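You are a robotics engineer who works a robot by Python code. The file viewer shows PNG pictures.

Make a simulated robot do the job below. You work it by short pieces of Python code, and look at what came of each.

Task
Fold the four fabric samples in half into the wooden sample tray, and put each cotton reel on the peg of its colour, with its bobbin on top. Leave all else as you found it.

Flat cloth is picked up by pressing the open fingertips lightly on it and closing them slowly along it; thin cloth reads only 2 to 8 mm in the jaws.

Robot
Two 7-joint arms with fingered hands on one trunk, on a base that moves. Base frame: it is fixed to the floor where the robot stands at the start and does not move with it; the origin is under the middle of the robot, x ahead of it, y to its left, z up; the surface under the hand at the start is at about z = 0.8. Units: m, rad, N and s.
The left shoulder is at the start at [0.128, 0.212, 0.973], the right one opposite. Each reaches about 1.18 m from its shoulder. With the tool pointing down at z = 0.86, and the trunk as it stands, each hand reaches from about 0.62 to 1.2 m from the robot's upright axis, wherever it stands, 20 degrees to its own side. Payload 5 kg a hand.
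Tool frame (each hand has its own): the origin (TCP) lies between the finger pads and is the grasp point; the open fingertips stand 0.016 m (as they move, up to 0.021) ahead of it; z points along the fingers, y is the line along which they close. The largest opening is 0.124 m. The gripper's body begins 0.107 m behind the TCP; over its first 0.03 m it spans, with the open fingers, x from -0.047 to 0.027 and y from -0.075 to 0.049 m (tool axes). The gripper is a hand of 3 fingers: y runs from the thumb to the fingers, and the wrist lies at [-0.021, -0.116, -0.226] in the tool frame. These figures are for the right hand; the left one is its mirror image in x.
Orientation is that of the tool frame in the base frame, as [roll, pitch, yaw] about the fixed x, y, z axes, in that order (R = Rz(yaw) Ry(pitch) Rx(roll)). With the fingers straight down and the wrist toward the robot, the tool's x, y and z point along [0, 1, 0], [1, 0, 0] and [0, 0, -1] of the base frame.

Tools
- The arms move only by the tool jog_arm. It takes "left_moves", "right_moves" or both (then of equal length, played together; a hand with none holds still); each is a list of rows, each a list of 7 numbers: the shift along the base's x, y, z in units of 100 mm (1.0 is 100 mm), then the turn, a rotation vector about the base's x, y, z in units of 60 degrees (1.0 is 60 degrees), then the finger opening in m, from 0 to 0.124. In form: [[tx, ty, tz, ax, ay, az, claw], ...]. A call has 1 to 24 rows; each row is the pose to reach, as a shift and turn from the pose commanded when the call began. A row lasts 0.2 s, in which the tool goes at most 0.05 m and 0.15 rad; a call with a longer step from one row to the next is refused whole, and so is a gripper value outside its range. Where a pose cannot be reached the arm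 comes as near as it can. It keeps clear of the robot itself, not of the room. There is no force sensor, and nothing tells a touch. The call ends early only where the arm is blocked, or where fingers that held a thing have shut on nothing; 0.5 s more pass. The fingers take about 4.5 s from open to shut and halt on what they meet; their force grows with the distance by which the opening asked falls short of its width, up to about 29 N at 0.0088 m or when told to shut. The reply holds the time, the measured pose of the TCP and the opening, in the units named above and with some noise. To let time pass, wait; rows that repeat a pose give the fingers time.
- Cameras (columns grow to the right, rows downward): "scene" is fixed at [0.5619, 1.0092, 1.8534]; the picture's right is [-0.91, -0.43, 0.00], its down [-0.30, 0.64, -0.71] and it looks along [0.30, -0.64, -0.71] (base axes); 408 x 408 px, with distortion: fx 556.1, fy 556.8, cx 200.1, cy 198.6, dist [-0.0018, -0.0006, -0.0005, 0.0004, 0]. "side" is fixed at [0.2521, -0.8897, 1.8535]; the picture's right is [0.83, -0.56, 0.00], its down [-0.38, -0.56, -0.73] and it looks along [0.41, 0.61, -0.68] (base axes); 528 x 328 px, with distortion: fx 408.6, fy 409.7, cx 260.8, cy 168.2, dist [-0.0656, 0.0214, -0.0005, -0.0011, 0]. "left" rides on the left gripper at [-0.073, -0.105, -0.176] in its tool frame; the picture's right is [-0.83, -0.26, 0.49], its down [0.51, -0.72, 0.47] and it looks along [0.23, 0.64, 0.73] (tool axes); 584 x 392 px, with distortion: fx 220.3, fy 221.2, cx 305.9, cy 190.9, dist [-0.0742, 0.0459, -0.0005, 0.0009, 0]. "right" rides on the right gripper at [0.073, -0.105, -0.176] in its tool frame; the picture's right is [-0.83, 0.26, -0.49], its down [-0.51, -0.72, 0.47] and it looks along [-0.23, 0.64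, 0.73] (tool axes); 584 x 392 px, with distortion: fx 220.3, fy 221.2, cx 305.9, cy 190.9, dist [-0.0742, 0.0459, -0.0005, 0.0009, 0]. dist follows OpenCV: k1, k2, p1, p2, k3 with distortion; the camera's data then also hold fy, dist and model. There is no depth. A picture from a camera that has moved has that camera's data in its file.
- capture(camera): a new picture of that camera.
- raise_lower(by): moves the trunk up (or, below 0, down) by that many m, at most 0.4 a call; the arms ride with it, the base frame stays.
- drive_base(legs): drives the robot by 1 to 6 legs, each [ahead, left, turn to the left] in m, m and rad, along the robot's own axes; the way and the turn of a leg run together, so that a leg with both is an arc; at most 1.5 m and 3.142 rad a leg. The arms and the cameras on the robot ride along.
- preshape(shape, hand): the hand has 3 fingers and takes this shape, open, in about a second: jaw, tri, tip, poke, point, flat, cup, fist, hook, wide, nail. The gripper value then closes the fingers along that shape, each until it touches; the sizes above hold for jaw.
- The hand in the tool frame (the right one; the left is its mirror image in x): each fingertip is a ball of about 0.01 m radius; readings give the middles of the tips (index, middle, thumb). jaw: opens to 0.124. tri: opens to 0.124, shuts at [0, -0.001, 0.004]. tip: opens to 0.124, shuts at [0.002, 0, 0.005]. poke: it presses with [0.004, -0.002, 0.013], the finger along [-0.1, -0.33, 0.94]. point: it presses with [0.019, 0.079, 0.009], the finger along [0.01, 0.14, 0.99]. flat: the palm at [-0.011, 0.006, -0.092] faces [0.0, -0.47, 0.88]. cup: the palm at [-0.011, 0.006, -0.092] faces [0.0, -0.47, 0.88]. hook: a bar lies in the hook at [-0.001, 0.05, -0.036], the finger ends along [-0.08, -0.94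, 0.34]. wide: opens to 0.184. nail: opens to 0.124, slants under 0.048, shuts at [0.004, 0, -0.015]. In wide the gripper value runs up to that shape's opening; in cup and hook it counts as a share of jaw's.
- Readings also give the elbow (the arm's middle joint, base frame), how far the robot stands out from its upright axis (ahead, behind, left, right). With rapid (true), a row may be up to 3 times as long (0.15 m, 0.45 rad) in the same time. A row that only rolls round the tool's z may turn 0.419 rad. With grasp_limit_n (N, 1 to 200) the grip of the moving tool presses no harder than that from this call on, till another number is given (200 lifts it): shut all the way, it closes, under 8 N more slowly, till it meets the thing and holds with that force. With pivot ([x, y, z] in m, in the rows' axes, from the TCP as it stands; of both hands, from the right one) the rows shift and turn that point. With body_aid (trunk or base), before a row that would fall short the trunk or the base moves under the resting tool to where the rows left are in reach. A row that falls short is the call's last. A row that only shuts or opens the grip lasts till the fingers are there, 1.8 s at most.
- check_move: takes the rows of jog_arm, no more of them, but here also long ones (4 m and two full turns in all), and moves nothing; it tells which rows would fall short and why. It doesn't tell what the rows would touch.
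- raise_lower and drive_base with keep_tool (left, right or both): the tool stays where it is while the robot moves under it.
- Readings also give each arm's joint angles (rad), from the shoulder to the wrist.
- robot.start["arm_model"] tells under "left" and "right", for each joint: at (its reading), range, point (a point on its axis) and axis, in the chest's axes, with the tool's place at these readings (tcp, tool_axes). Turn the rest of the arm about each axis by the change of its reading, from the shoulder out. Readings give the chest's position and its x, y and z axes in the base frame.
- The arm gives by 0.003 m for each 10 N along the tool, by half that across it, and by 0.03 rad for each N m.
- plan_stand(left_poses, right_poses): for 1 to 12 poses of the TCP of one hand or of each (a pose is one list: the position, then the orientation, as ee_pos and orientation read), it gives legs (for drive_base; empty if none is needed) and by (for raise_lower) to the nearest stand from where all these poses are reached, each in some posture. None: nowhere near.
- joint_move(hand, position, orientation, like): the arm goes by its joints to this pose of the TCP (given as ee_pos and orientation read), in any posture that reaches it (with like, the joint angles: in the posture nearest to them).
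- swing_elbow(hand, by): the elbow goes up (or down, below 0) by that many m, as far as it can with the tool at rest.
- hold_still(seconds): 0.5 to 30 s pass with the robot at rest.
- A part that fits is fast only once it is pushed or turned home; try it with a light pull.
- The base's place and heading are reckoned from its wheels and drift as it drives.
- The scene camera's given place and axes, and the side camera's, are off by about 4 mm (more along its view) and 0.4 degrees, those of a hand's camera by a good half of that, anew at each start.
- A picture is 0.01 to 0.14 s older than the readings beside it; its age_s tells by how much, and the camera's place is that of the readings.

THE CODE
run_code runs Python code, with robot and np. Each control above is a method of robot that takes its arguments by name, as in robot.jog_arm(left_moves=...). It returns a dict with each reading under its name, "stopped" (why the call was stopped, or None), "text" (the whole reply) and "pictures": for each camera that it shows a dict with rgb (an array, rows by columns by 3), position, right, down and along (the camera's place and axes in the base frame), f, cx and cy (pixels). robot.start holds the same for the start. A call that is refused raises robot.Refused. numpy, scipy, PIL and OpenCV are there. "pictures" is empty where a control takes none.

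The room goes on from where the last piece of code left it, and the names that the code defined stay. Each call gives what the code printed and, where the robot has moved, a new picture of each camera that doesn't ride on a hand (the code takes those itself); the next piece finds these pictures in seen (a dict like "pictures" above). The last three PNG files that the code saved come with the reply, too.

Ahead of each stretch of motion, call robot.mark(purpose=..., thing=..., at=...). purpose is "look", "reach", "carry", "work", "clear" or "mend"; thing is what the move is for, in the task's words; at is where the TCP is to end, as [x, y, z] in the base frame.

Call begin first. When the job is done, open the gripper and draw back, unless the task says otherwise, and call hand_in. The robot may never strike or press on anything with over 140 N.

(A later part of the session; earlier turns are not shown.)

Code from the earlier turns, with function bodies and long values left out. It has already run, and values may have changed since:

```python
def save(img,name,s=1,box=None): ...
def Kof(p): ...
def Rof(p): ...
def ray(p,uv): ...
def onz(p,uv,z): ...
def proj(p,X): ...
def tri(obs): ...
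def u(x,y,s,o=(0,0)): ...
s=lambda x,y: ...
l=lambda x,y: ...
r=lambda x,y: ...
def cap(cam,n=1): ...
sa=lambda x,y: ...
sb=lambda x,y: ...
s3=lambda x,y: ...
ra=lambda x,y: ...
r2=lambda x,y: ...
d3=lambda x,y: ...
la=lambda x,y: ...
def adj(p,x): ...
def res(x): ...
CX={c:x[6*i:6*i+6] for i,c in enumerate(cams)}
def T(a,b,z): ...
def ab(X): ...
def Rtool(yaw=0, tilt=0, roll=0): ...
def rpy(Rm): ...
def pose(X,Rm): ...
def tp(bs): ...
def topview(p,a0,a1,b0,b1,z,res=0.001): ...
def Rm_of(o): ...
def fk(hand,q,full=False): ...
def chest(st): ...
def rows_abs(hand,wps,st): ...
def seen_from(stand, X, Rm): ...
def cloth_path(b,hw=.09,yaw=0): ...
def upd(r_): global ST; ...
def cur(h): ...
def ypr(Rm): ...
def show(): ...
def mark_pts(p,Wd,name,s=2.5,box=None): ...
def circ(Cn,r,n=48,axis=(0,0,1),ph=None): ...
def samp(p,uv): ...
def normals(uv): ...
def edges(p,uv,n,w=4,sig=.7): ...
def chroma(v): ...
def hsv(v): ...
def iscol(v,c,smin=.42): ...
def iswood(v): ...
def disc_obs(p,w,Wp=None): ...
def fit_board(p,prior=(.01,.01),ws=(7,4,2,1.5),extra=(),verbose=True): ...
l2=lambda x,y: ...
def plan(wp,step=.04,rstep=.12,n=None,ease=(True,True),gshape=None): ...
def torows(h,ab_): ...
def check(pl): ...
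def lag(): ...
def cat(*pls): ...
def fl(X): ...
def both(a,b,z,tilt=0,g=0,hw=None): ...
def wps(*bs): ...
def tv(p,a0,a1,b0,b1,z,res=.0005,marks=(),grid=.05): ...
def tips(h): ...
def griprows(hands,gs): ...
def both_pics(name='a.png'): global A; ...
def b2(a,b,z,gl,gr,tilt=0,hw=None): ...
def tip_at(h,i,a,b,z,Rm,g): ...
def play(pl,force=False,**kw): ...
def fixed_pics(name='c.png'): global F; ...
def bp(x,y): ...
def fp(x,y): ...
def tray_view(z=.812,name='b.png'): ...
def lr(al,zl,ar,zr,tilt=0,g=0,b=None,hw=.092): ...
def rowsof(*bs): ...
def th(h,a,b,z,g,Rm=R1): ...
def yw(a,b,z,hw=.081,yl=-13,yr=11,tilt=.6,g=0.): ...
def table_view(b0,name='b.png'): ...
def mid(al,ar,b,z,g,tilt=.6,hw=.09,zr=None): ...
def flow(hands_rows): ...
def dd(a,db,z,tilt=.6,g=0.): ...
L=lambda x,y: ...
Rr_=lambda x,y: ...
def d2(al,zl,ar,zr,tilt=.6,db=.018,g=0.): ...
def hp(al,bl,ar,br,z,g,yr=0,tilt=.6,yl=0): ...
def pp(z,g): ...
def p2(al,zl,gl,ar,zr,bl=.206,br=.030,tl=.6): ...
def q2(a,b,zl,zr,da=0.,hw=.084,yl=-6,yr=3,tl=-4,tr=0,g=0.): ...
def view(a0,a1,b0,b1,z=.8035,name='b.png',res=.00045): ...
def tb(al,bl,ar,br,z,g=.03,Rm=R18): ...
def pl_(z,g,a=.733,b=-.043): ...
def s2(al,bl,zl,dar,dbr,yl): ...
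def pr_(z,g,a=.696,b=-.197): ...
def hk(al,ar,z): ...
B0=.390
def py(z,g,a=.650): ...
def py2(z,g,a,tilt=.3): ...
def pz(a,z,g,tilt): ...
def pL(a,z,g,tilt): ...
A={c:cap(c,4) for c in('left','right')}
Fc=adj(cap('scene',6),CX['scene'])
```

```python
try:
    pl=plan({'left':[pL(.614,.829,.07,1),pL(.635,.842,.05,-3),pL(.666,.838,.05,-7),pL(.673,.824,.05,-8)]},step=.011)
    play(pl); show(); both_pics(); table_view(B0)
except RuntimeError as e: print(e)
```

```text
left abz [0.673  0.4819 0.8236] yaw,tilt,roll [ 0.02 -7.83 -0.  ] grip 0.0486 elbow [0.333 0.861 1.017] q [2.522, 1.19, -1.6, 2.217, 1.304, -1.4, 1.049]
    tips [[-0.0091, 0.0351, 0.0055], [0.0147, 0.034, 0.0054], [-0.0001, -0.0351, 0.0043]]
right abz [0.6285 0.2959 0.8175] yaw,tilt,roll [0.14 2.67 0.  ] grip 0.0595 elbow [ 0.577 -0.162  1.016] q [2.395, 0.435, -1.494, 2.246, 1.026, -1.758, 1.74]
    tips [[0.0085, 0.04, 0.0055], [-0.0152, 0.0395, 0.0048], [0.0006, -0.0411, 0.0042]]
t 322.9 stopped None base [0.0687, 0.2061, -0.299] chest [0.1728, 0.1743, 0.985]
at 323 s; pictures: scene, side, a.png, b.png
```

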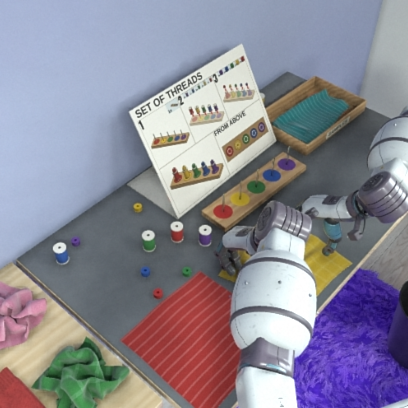

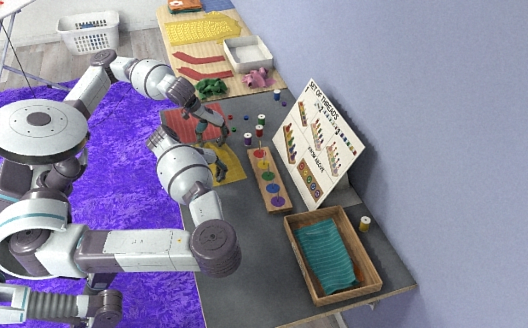

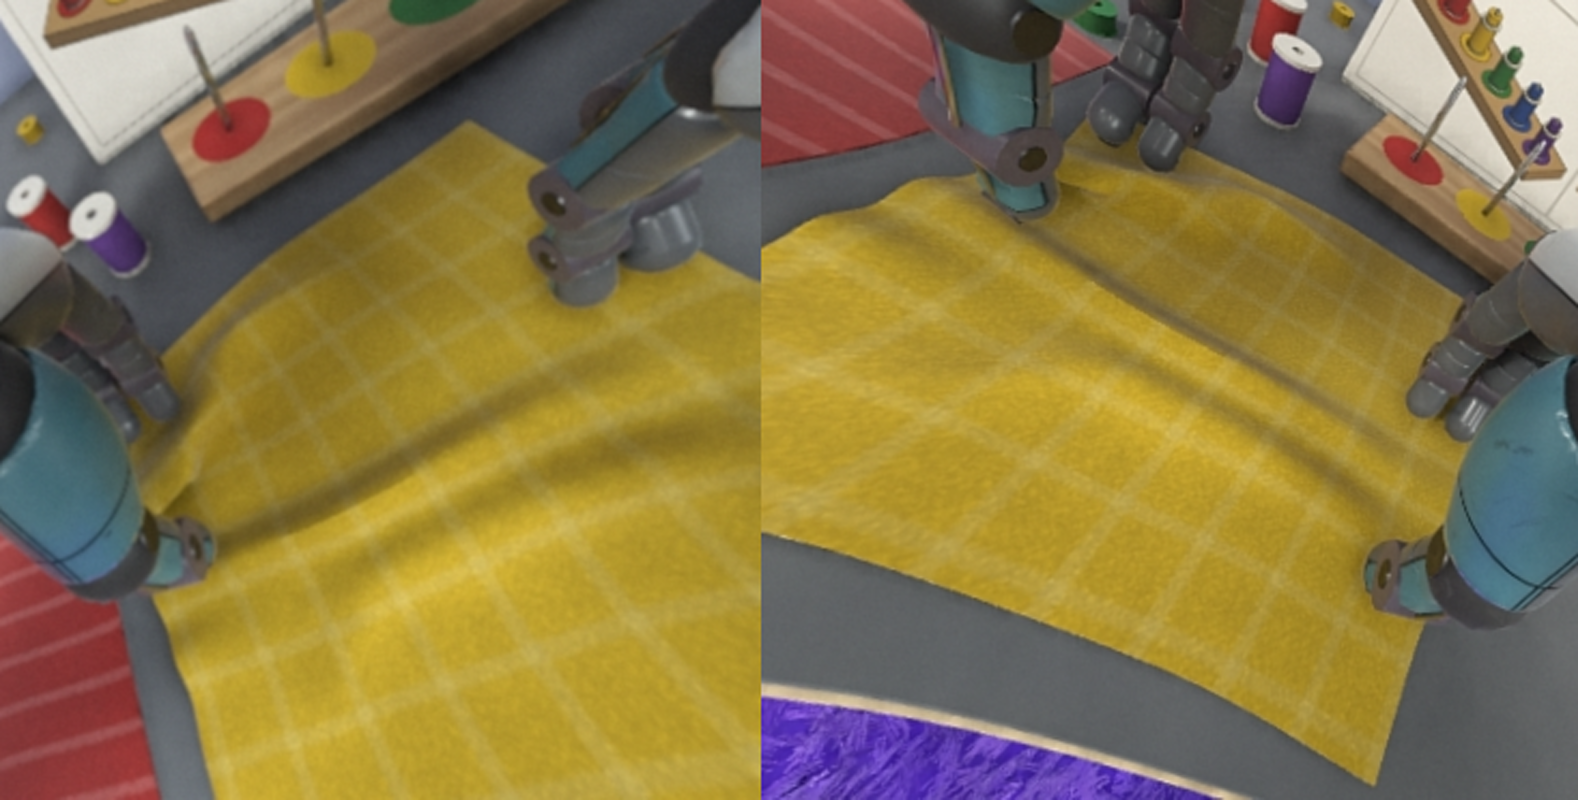

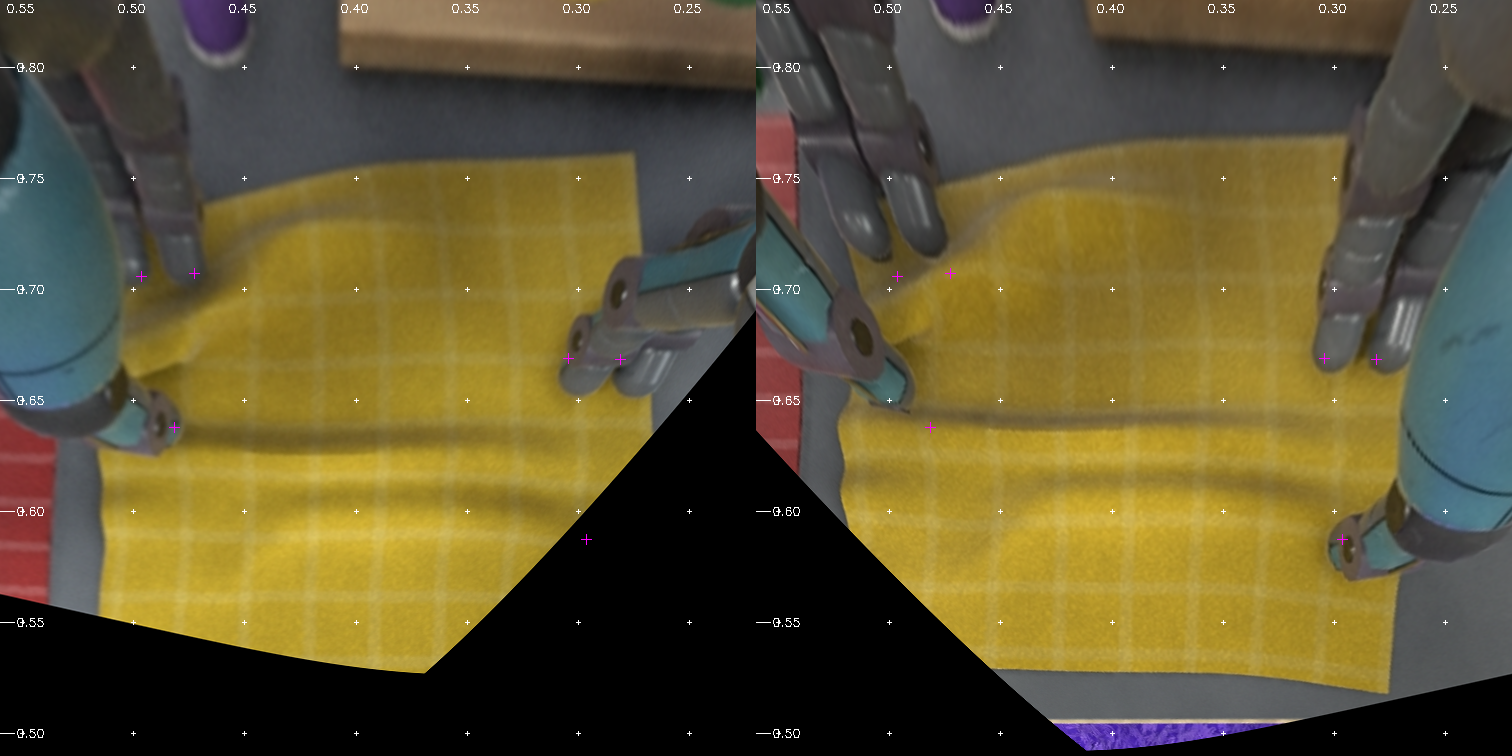

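```python
try:
    play({'left':[pL(.673,.820,.05,-8),pL(.673,.818,.05,-8)]+[pL(.673+.031*s,.818,.05,-8) for s in (.1,.28,.48,.68,.86,1)]})
except RuntimeError as e: print(e)
print(lag()); show(); both_pics(); table_view(B0)
```

```text
{'left': array([-1.4, -0.5,  2.3]), 'right': array([-0.8,  0.3,  1.7])}
left abz [0.7026 0.4815 0.8203] yaw,tilt,roll [-0.03 -7.6   0.  ] grip 0.0486 elbow [0.349 0.852 1.019] q [2.52, 1.15, -1.621, 2.145, 1.293, -1.37, 1.023]
    tips [[-0.0089, 0.0343, 0.0046], [0.0149, 0.0345, 0.0055], [0.0002, -0.0361, 0.0042]]
right abz [0.6282 0.2963 0.8173] yaw,tilt,roll [0.02 2.78 0.  ] grip 0.0588 elbow [ 0.576 -0.162  1.017] q [2.4, 0.435, -1.499, 2.246, 1.026, -1.754, 1.744]
    tips [[0.0085, 0.04, 0.0055], [-0.0152, 0.0395, 0.0048], [-0.0002, -0.0397, 0.0028]]
t 325.0 stopped None base [0.0687, 0.2061, -0.299] chest [0.1723, 0.175, 0.9846]
at 325 s; pictures: scene, side, a.png, b.png
```

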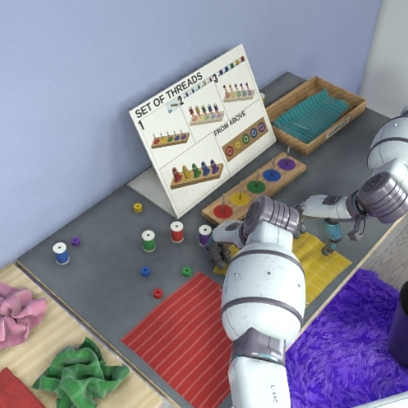

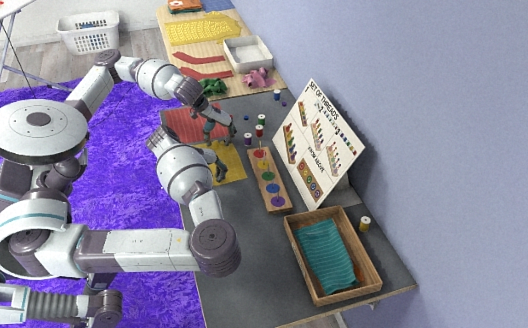

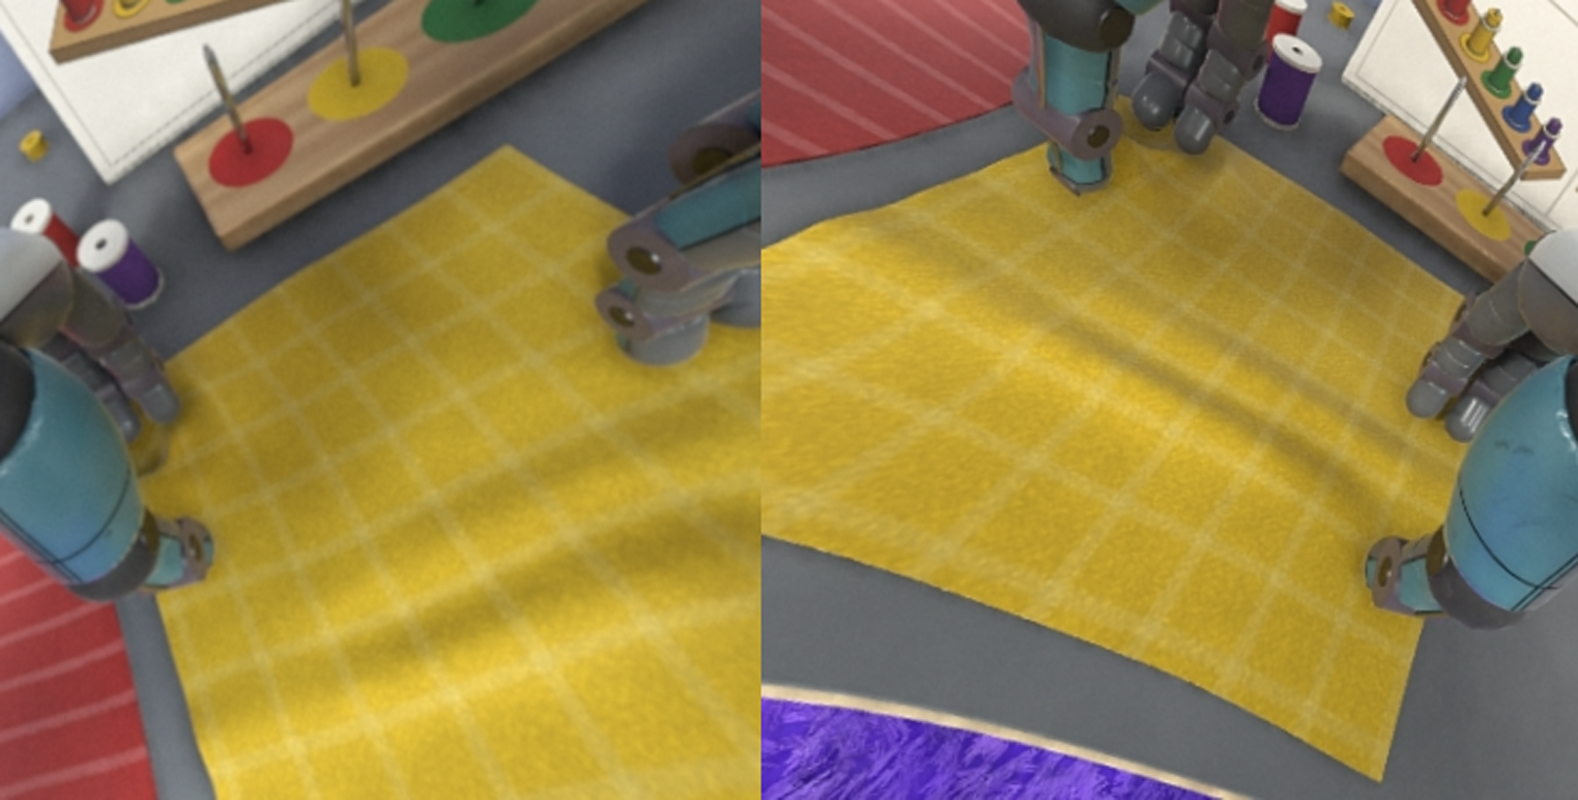

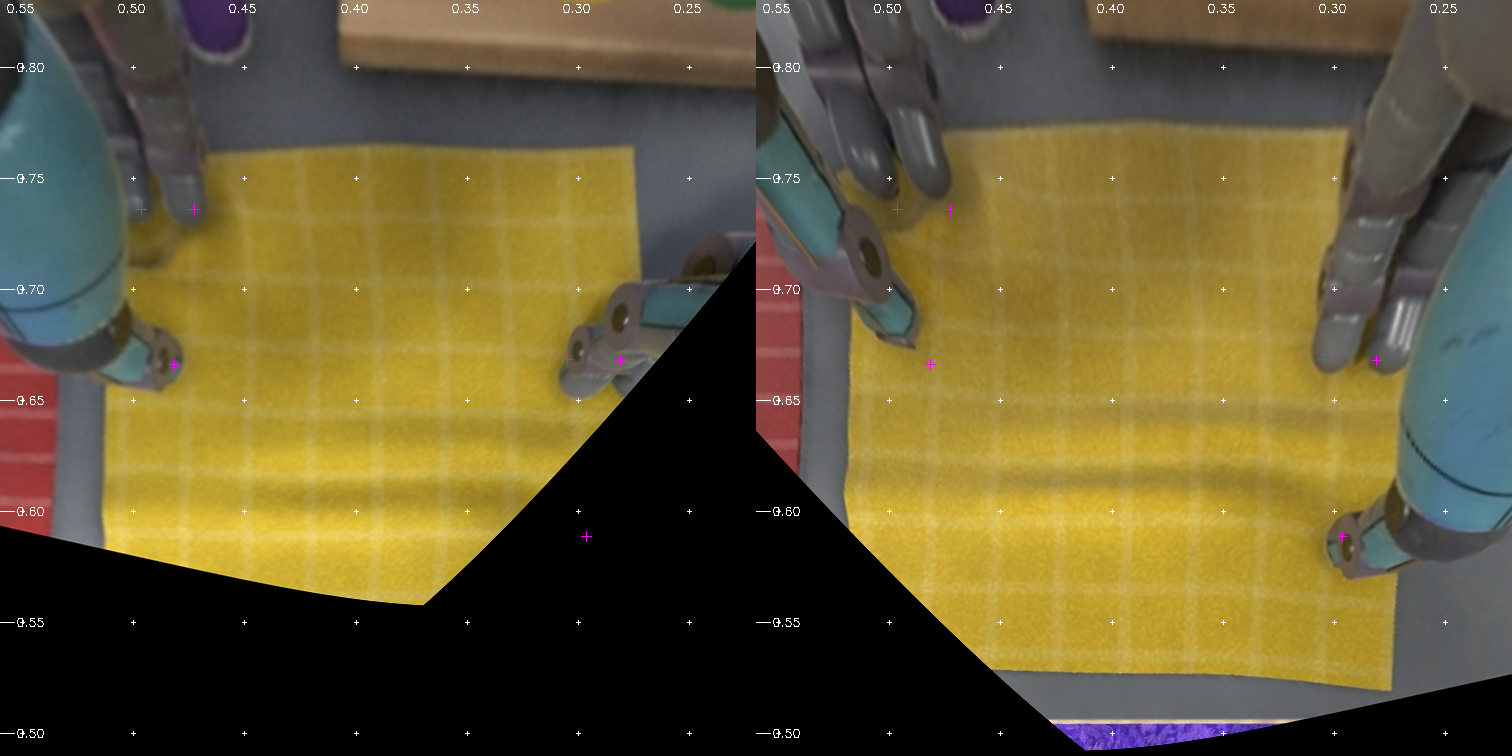

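```python
def pw(a,z,g,tilt=0): return mid(a,a-.002,B0,z,g,tilt,.091)
robot.mark(purpose='reach',thing='yellow fabric sample',at=list(T(.65,B0,.8133)))
try:
    w1={'left':pL(.70,.834,.05,-6),'right':(T(.63,B0-.093,.828),Rtool(0,2),.055)}
    w2={'left':pL(.672,.84,.05,-2),'right':(T(.64,B0-.092,.833),Rtool(0,1),.05)}
    pl=plan(wps(w1,w2,pw(.651,.828,.05),pw(.65,.817,.05)),step=.012)
    e=pw(.65,.8133,.05); pl={h:pl[h]+[e[h],e[h]] for h in pl}
    play(pl); print(lag()); show(); both_pics(); table_view(B0,'d.png')
    play(rowsof(*[pw(.65-.008*s,.8133,.026) for s in np.linspace(.05,1,7)]))
except RuntimeError as e: print(e)
print(lag()); show(); both_pics(); table_view(B0)
```

```text
{'left': array([ 0.2, -0.4,  2.6]), 'right': array([-0.3, -0.3,  2.5])}
left abz [0.6502 0.4806 0.8159] yaw,tilt,roll [0.02 0.09 0.  ] grip 0.0511 elbow [0.299 0.876 1.007] q [2.496, 1.267, -1.607, 2.358, 1.136, -1.342, 1.141]
    tips [[-0.0078, 0.0347, 0.0048], [0.0149, 0.0345, 0.0055], [0.0002, -0.0361, 0.0042]]
right abz [0.6477 0.2987 0.8158] yaw,tilt,roll [ 0.02  0.38 -0.11] grip 0.0518 elbow [ 0.577 -0.162  1.011] q [2.375, 0.436, -1.485, 2.18, 1.045, -1.728, 1.682]
    tips [[0.0079, 0.0353, 0.0053], [-0.0151, 0.0346, 0.004], [-0.0003, -0.0364, 0.0023]]
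t 327.4 stopped None base [0.0687, 0.2061, -0.299] chest [0.1715, 0.1748, 0.9873]
{'left': array([ 1. , -0.8,  2. ]), 'right': array([1.4, 0. , 2.8])}
left abz [0.643  0.4802 0.8153] yaw,tilt,roll [0.02 0.32 0.  ] grip 0.014 elbow [0.294 0.878 1.006] q [2.494, 1.279, -1.602, 2.377, 1.134, -1.346, 1.148]
    tips [[-0.008, 0.0159, 0.0043], [0.0142, 0.0155, 0.0035], [0.0006, -0.0165, 0.003]]
right abz [0.6414 0.299  0.8161] yaw,tilt,roll [-0.03  0.61  0.  ] grip 0.0143 elbow [ 0.577 -0.161  1.011] q [2.375, 0.433, -1.484, 2.197, 1.045, -1.74, 1.698]
    tips [[0.0075, 0.0138, 0.0049], [-0.0157, 0.019, 0.0045], [-0.0006, -0.0146, 0.0023]]
t 329.8 stopped None base [0.0687, 0.2061, -0.299] chest [0.1719, 0.1746, 0.9871]
at 330 s; pictures: scene, side, d.png, a.png, b.png
```

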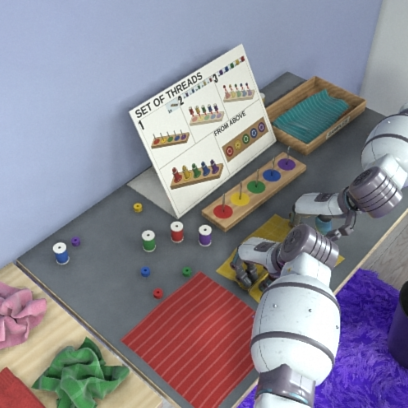

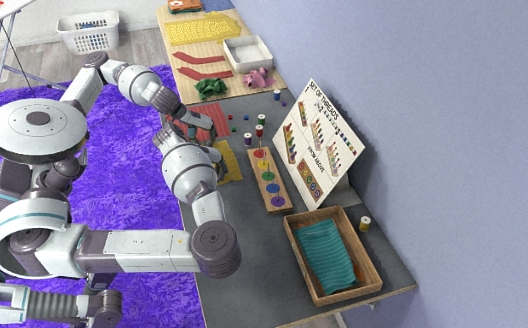

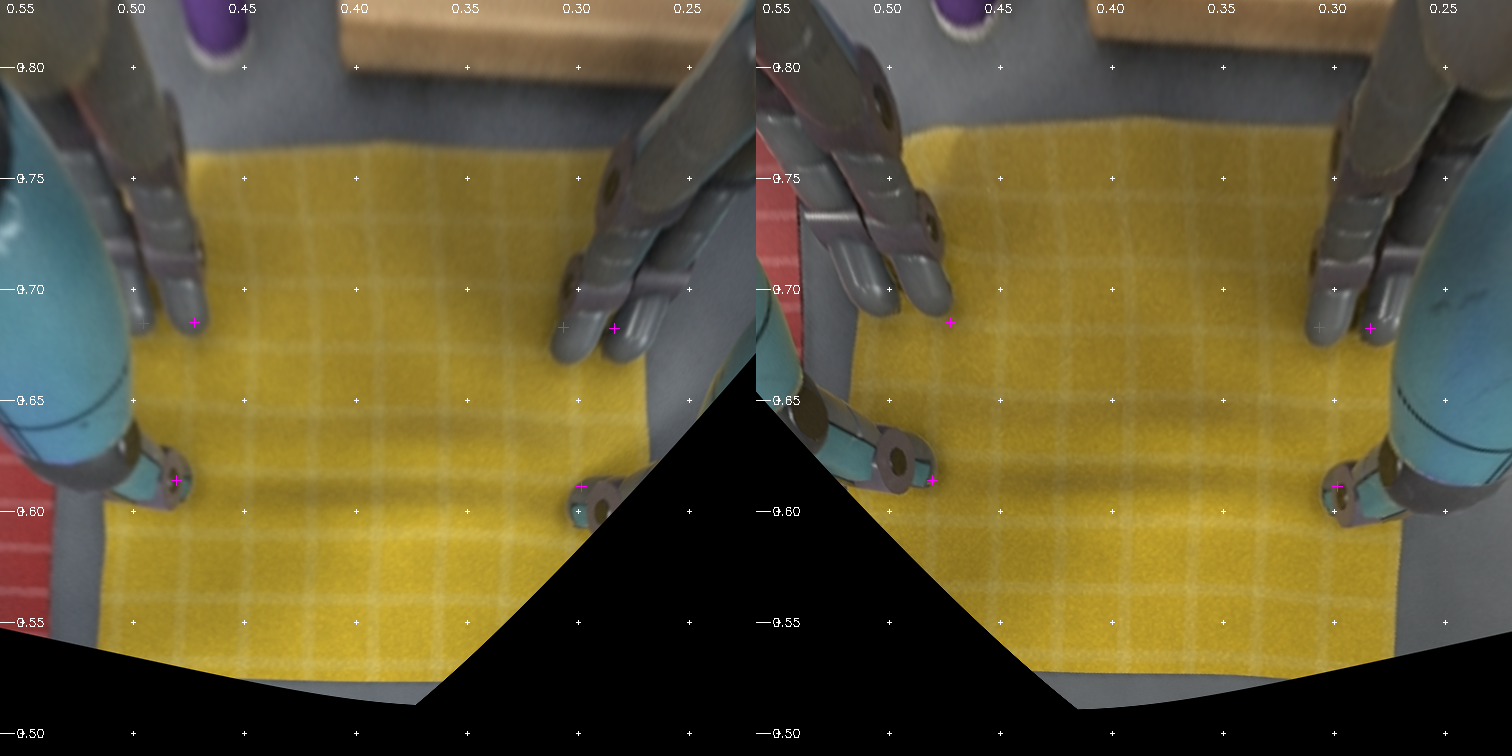

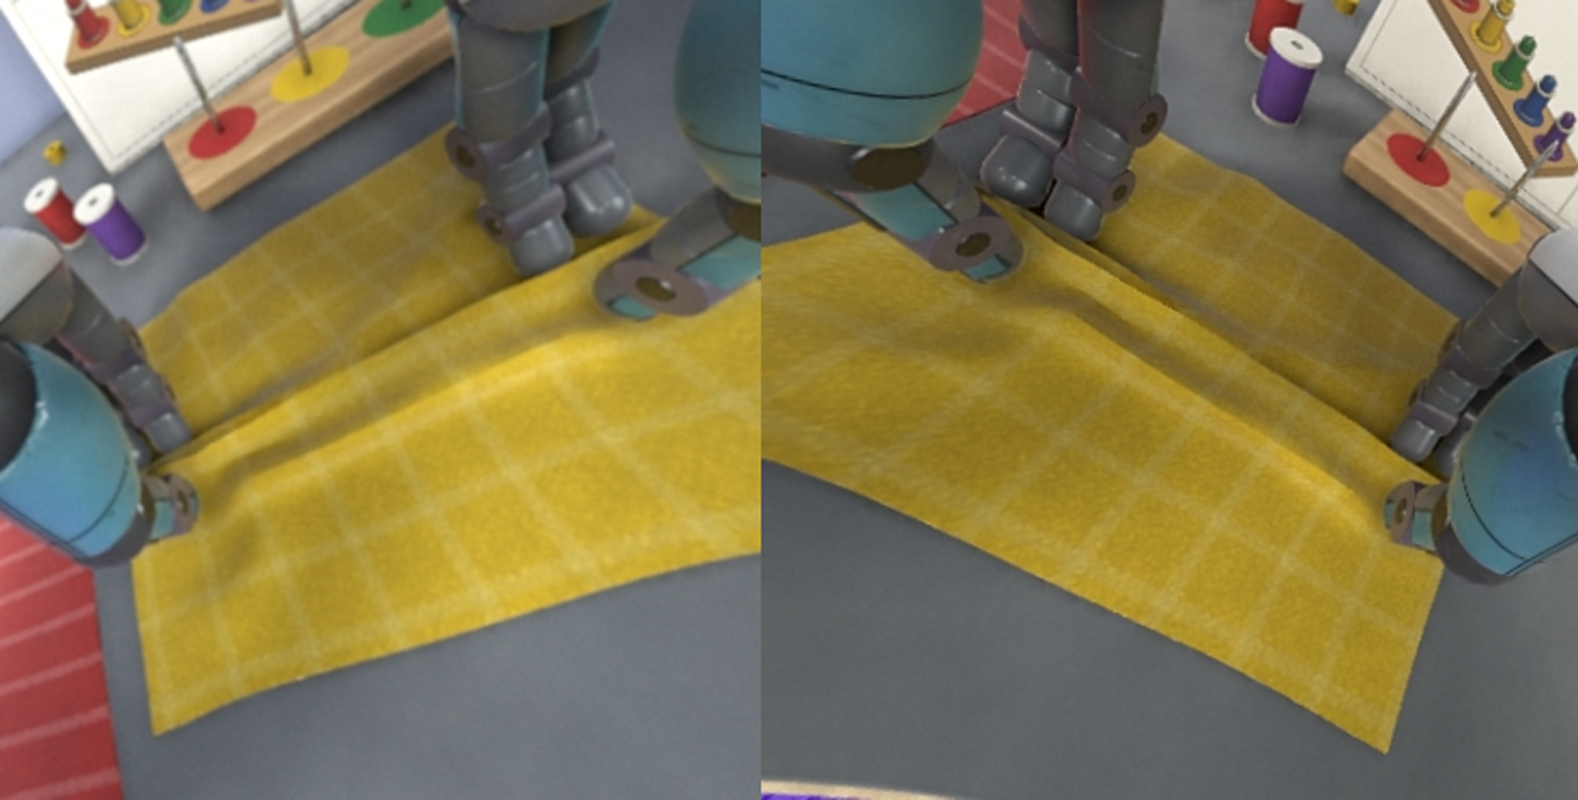

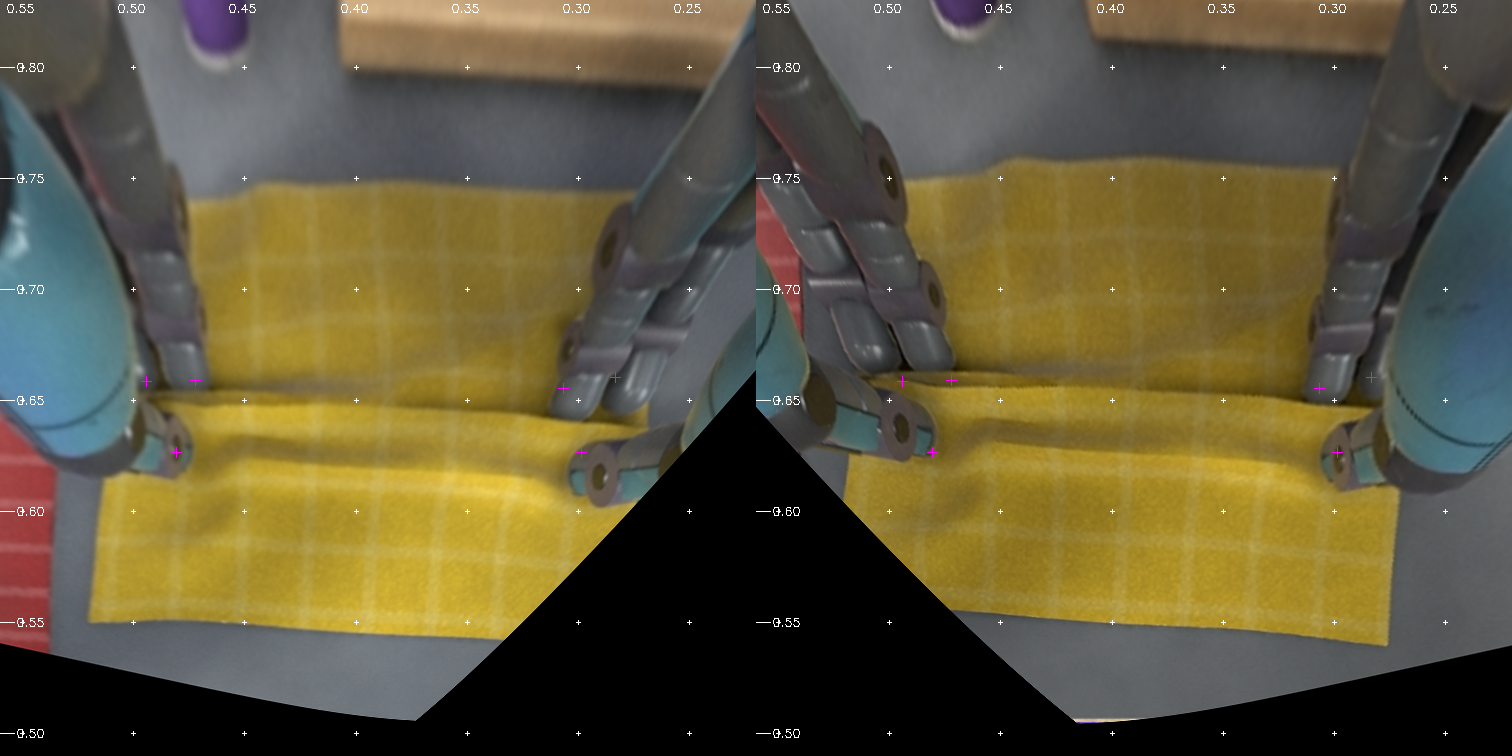

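```python
try:
    play(rowsof(pw(.642,.8142,0.),pw(.642,.8146,0.),pw(.642,.815,0.),pw(.642,.815,0.))); print(lag()); show()
    robot.mark(purpose='carry',thing='yellow fabric sample',at=list(T(.642,B0,.85)))
    play(rowsof(*[pw(.642,z,0.) for z in (.818,.823,.83,.838,.845)]))
except RuntimeError as e: print(e)
print(lag()); show(); both_pics(); table_view(B0)
```

```text
{'left': array([ 0.1, -1. , -0.2]), 'right': array([-0.4, -0.3, -0.2])}
left abz [0.6421 0.48   0.8148] yaw,tilt,roll [-0.03 -0.09 -0.11] grip 0.0032 elbow [0.296 0.878 1.006] q [2.494, 1.278, -1.602, 2.377, 1.141, -1.349, 1.147]
    tips [[-0.0084, 0.0112, 0.0041], [0.0149, 0.0069, 0.003], [0.0, -0.0057, 0.0018]]
right abz [0.6396 0.2987 0.8148] yaw,tilt,roll [-0.03  0.21 -0.11] grip 0.0042 elbow [ 0.577 -0.162  1.01 ] q [2.374, 0.435, -1.482, 2.197, 1.051, -1.74, 1.696]
    tips [[0.0089, 0.0095, 0.0042], [-0.0152, 0.0075, 0.0032], [0.0002, -0.0068, 0.0009]]
t 331.4 stopped None base [0.0687, 0.2061, -0.299] chest [0.1723, 0.1747, 0.9872]
{'left': array([-0.3, -0.5, -0.7]), 'right': array([-0.6, -0.1, -0.3])}
left abz [0.6417 0.4805 0.8443] yaw,tilt,roll [-0.03 -0.09  0.  ] grip 0.0024 elbow [0.296 0.877 1.016] q [2.583, 1.271, -1.602, 2.365, 1.22, -1.382, 1.126]
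    tips [[-0.0059, 0.0106, 0.0044], [0.0149, 0.0069, 0.003], [0.0011, -0.0064, 0.0019]]
right abz [0.6394 0.2989 0.8447] yaw,tilt,roll [-0.03  0.21 -0.11] grip 0.0042 elbow [ 0.576 -0.16   1.029] q [2.429, 0.431, -1.447, 2.185, 1.119, -1.754, 1.684]
    tips [[0.0089, 0.0095, 0.0042], [-0.0152, 0.0075, 0.0032], [0.0002, -0.0068, 0.0009]]
t 332.8 stopped None base [0.0686, 0.2061, -0.299] chest [0.1739, 0.1743, 0.9819]
at 333 s; pictures: scene, side, a.png, b.png
```

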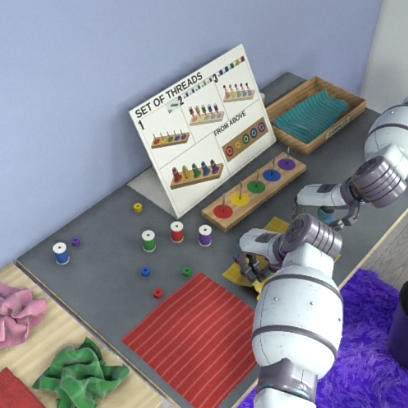

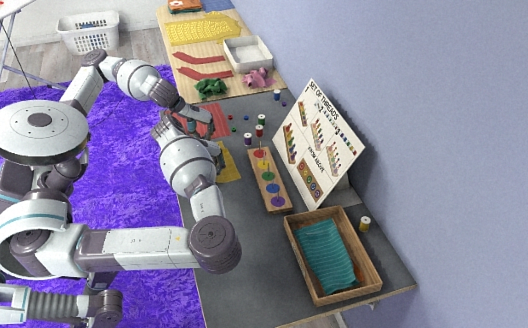

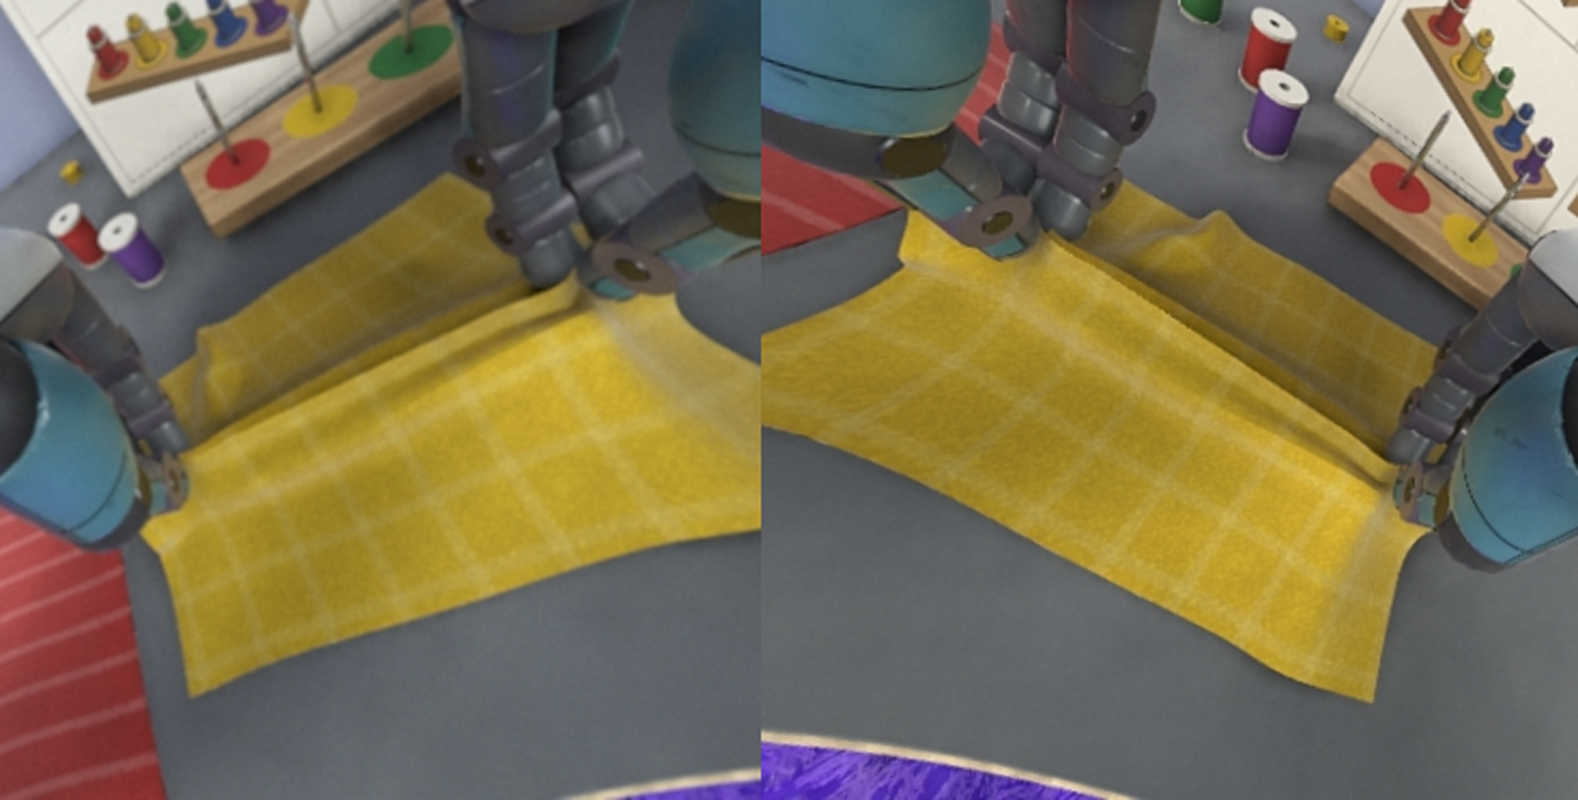

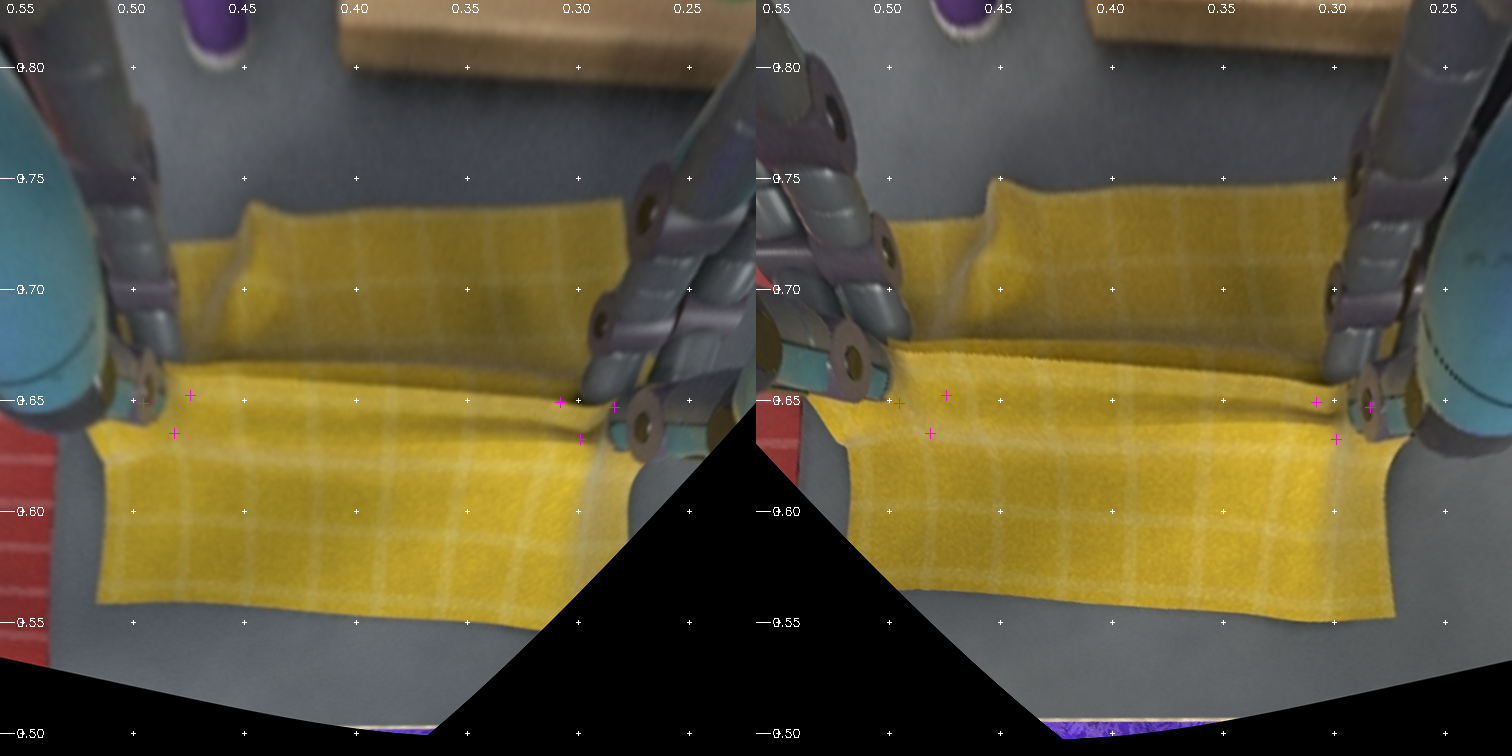

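```python
BT=-.127
def q4(a,b,z,tilt=0,g=0.,hw=.091,da=.002): return {'left':(T(a+da/2,b+hw,z),Rtool(0,tilt),g),'right':(T(a-da/2,b-hw,z),Rtool(0,tilt),g)}
robot.mark(purpose='carry',thing='yellow fabric sample',at=list(T(.95,BT,.858)))
pl=plan(wps(q4(.641,B0-.003,.90),q4(.65,B0-.06,.945),q4(.68,.08,.95),q4(.72,BT+.03,.94),q4(.765,BT+.005,.928)),step=.03)
print(len(pl['left']),check(pl))
try: play(pl)
except RuntimeError as e: print(e)
print(lag()); show(); both_pics(); fixed_pics()
```

```text
23 every row is in reach
{'left': array([-0.1, -0.3, -1.1]), 'right': array([ 0.2, -0.6, -0.9])}
left abz [ 0.7659 -0.0313  0.9269] yaw,tilt,roll [ 0.08  0.03 -0.11] grip 0.0024 elbow [0.585 0.427 1.117] q [2.609, 0.068, -1.538, 1.559, 1.232, -1.573, 1.485]
    tips [[-0.0059, 0.0106, 0.0044], [0.0149, 0.0069, 0.003], [0.0011, -0.0064, 0.0019]]
right abz [ 0.7642 -0.2136  0.9271] yaw,tilt,roll [-0.03  0.09 -0.11] grip 0.0042 elbow [ 0.291 -0.445  0.998] q [2.412, 1.3, -1.302, 1.885, 1.356, -1.377, 0.586]
    tips [[0.0089, 0.0095, 0.0042], [-0.0152, 0.0075, 0.0032], [0.0006, -0.0064, 0.001]]
t 337.9 stopped None base [0.0687, 0.206, -0.299] chest [0.1733, 0.1743, 0.9845]
at 339 s; pictures: scene, side, a.png, c.png
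```

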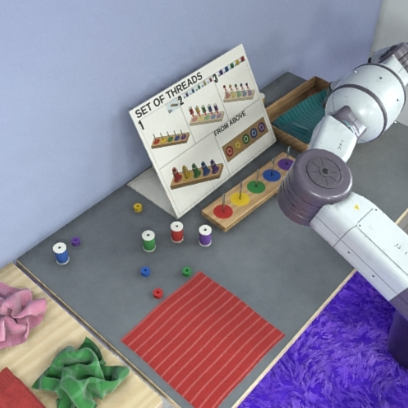

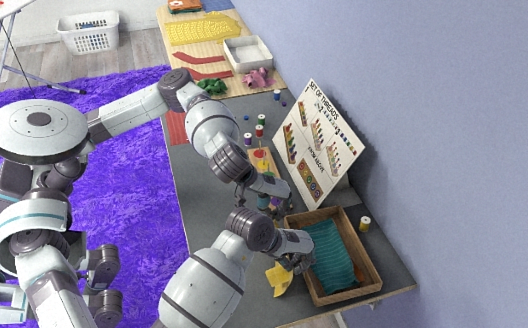

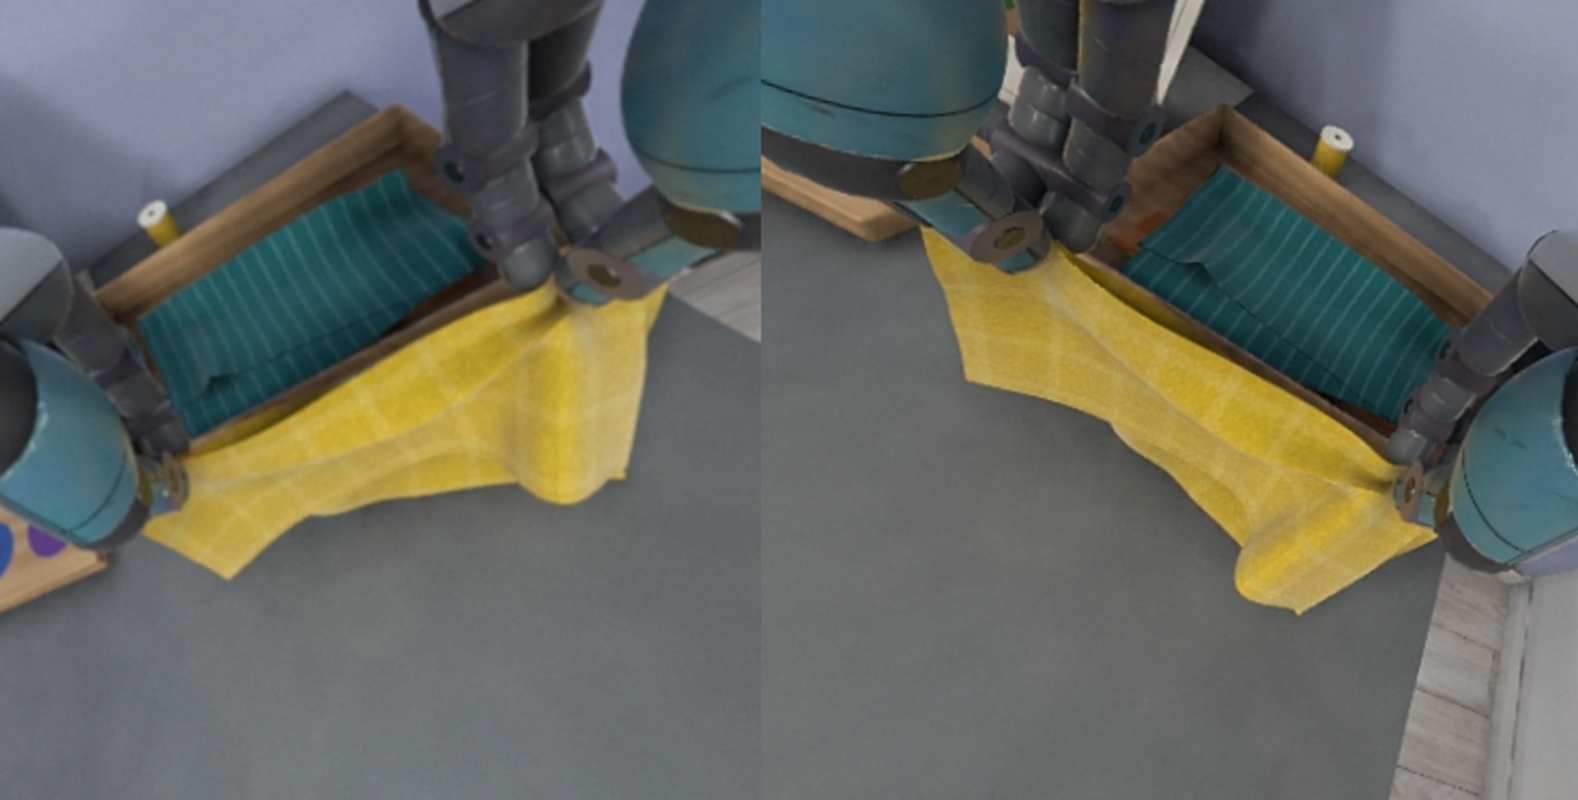

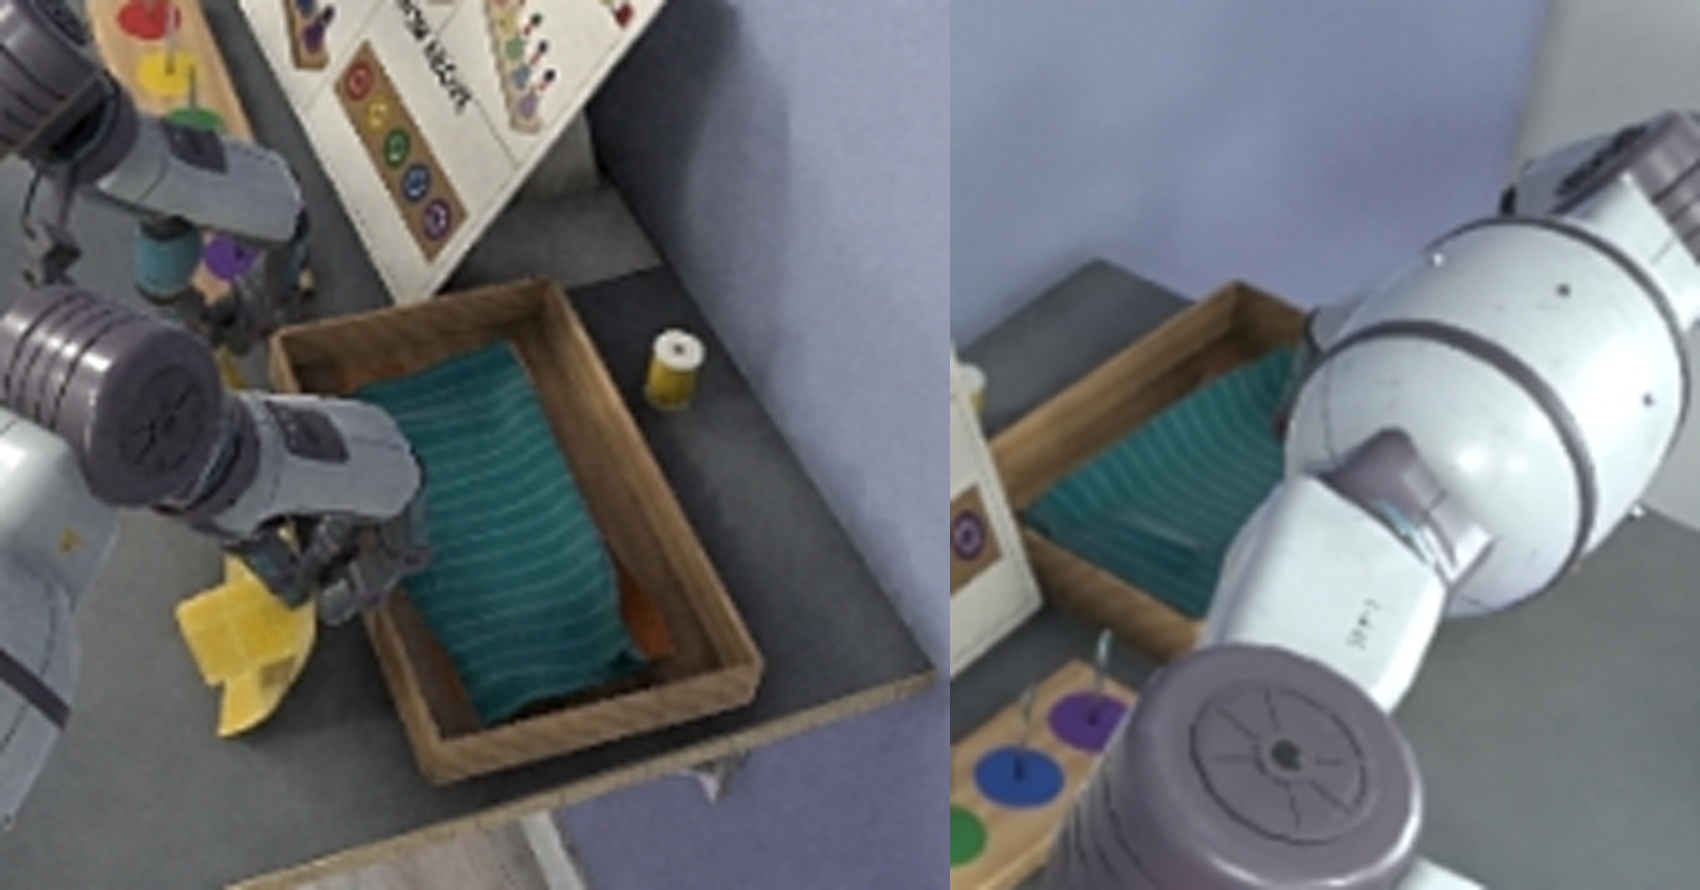

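```python
pl=plan(wps(q4(.855,BT+.004,.905,-3),q4(.912,BT+.001,.875,-7),q4(.953,BT-.001,.857,-10)),step=.015)
print(len(pl['left']),check(pl))
try: play(pl)
except RuntimeError as e: print(e)
print(lag()); show(); both_pics(); fixed_pics(); tray_view(.826)
```

```text
16 every row is in reach
{'left': array([ 0. , -0.7, -0.9]), 'right': array([-0.6, -0.4, -0.2])}
left abz [ 0.954  -0.0377  0.8561] yaw,tilt,roll [-0.26 -9.72 -0.23] grip 0.0024 elbow [0.588 0.316 1.046] q [2.459, -0.168, -1.55, 0.761, 1.302, -1.391, 0.944]
    tips [[-0.0059, 0.0106, 0.0044], [0.0149, 0.0069, 0.003], [0.0011, -0.0064, 0.0019]]
right abz [ 0.9514 -0.2194  0.8568] yaw,tilt,roll [ 0.25 -9.77 -0.11] grip 0.0038 elbow [ 0.457 -0.343  0.997] q [2.354, 0.892, -1.372, 1.216, 1.368, -1.358, 0.318]
    tips [[0.0089, 0.0095, 0.0042], [-0.0164, 0.0074, 0.0032], [0.0006, -0.0064, 0.001]]
t 345.9 stopped None base [0.0687, 0.2061, -0.299] chest [0.1731, 0.1746, 0.9854]
at 346 s; pictures: scene, side, a.png, c.png, b.png
```

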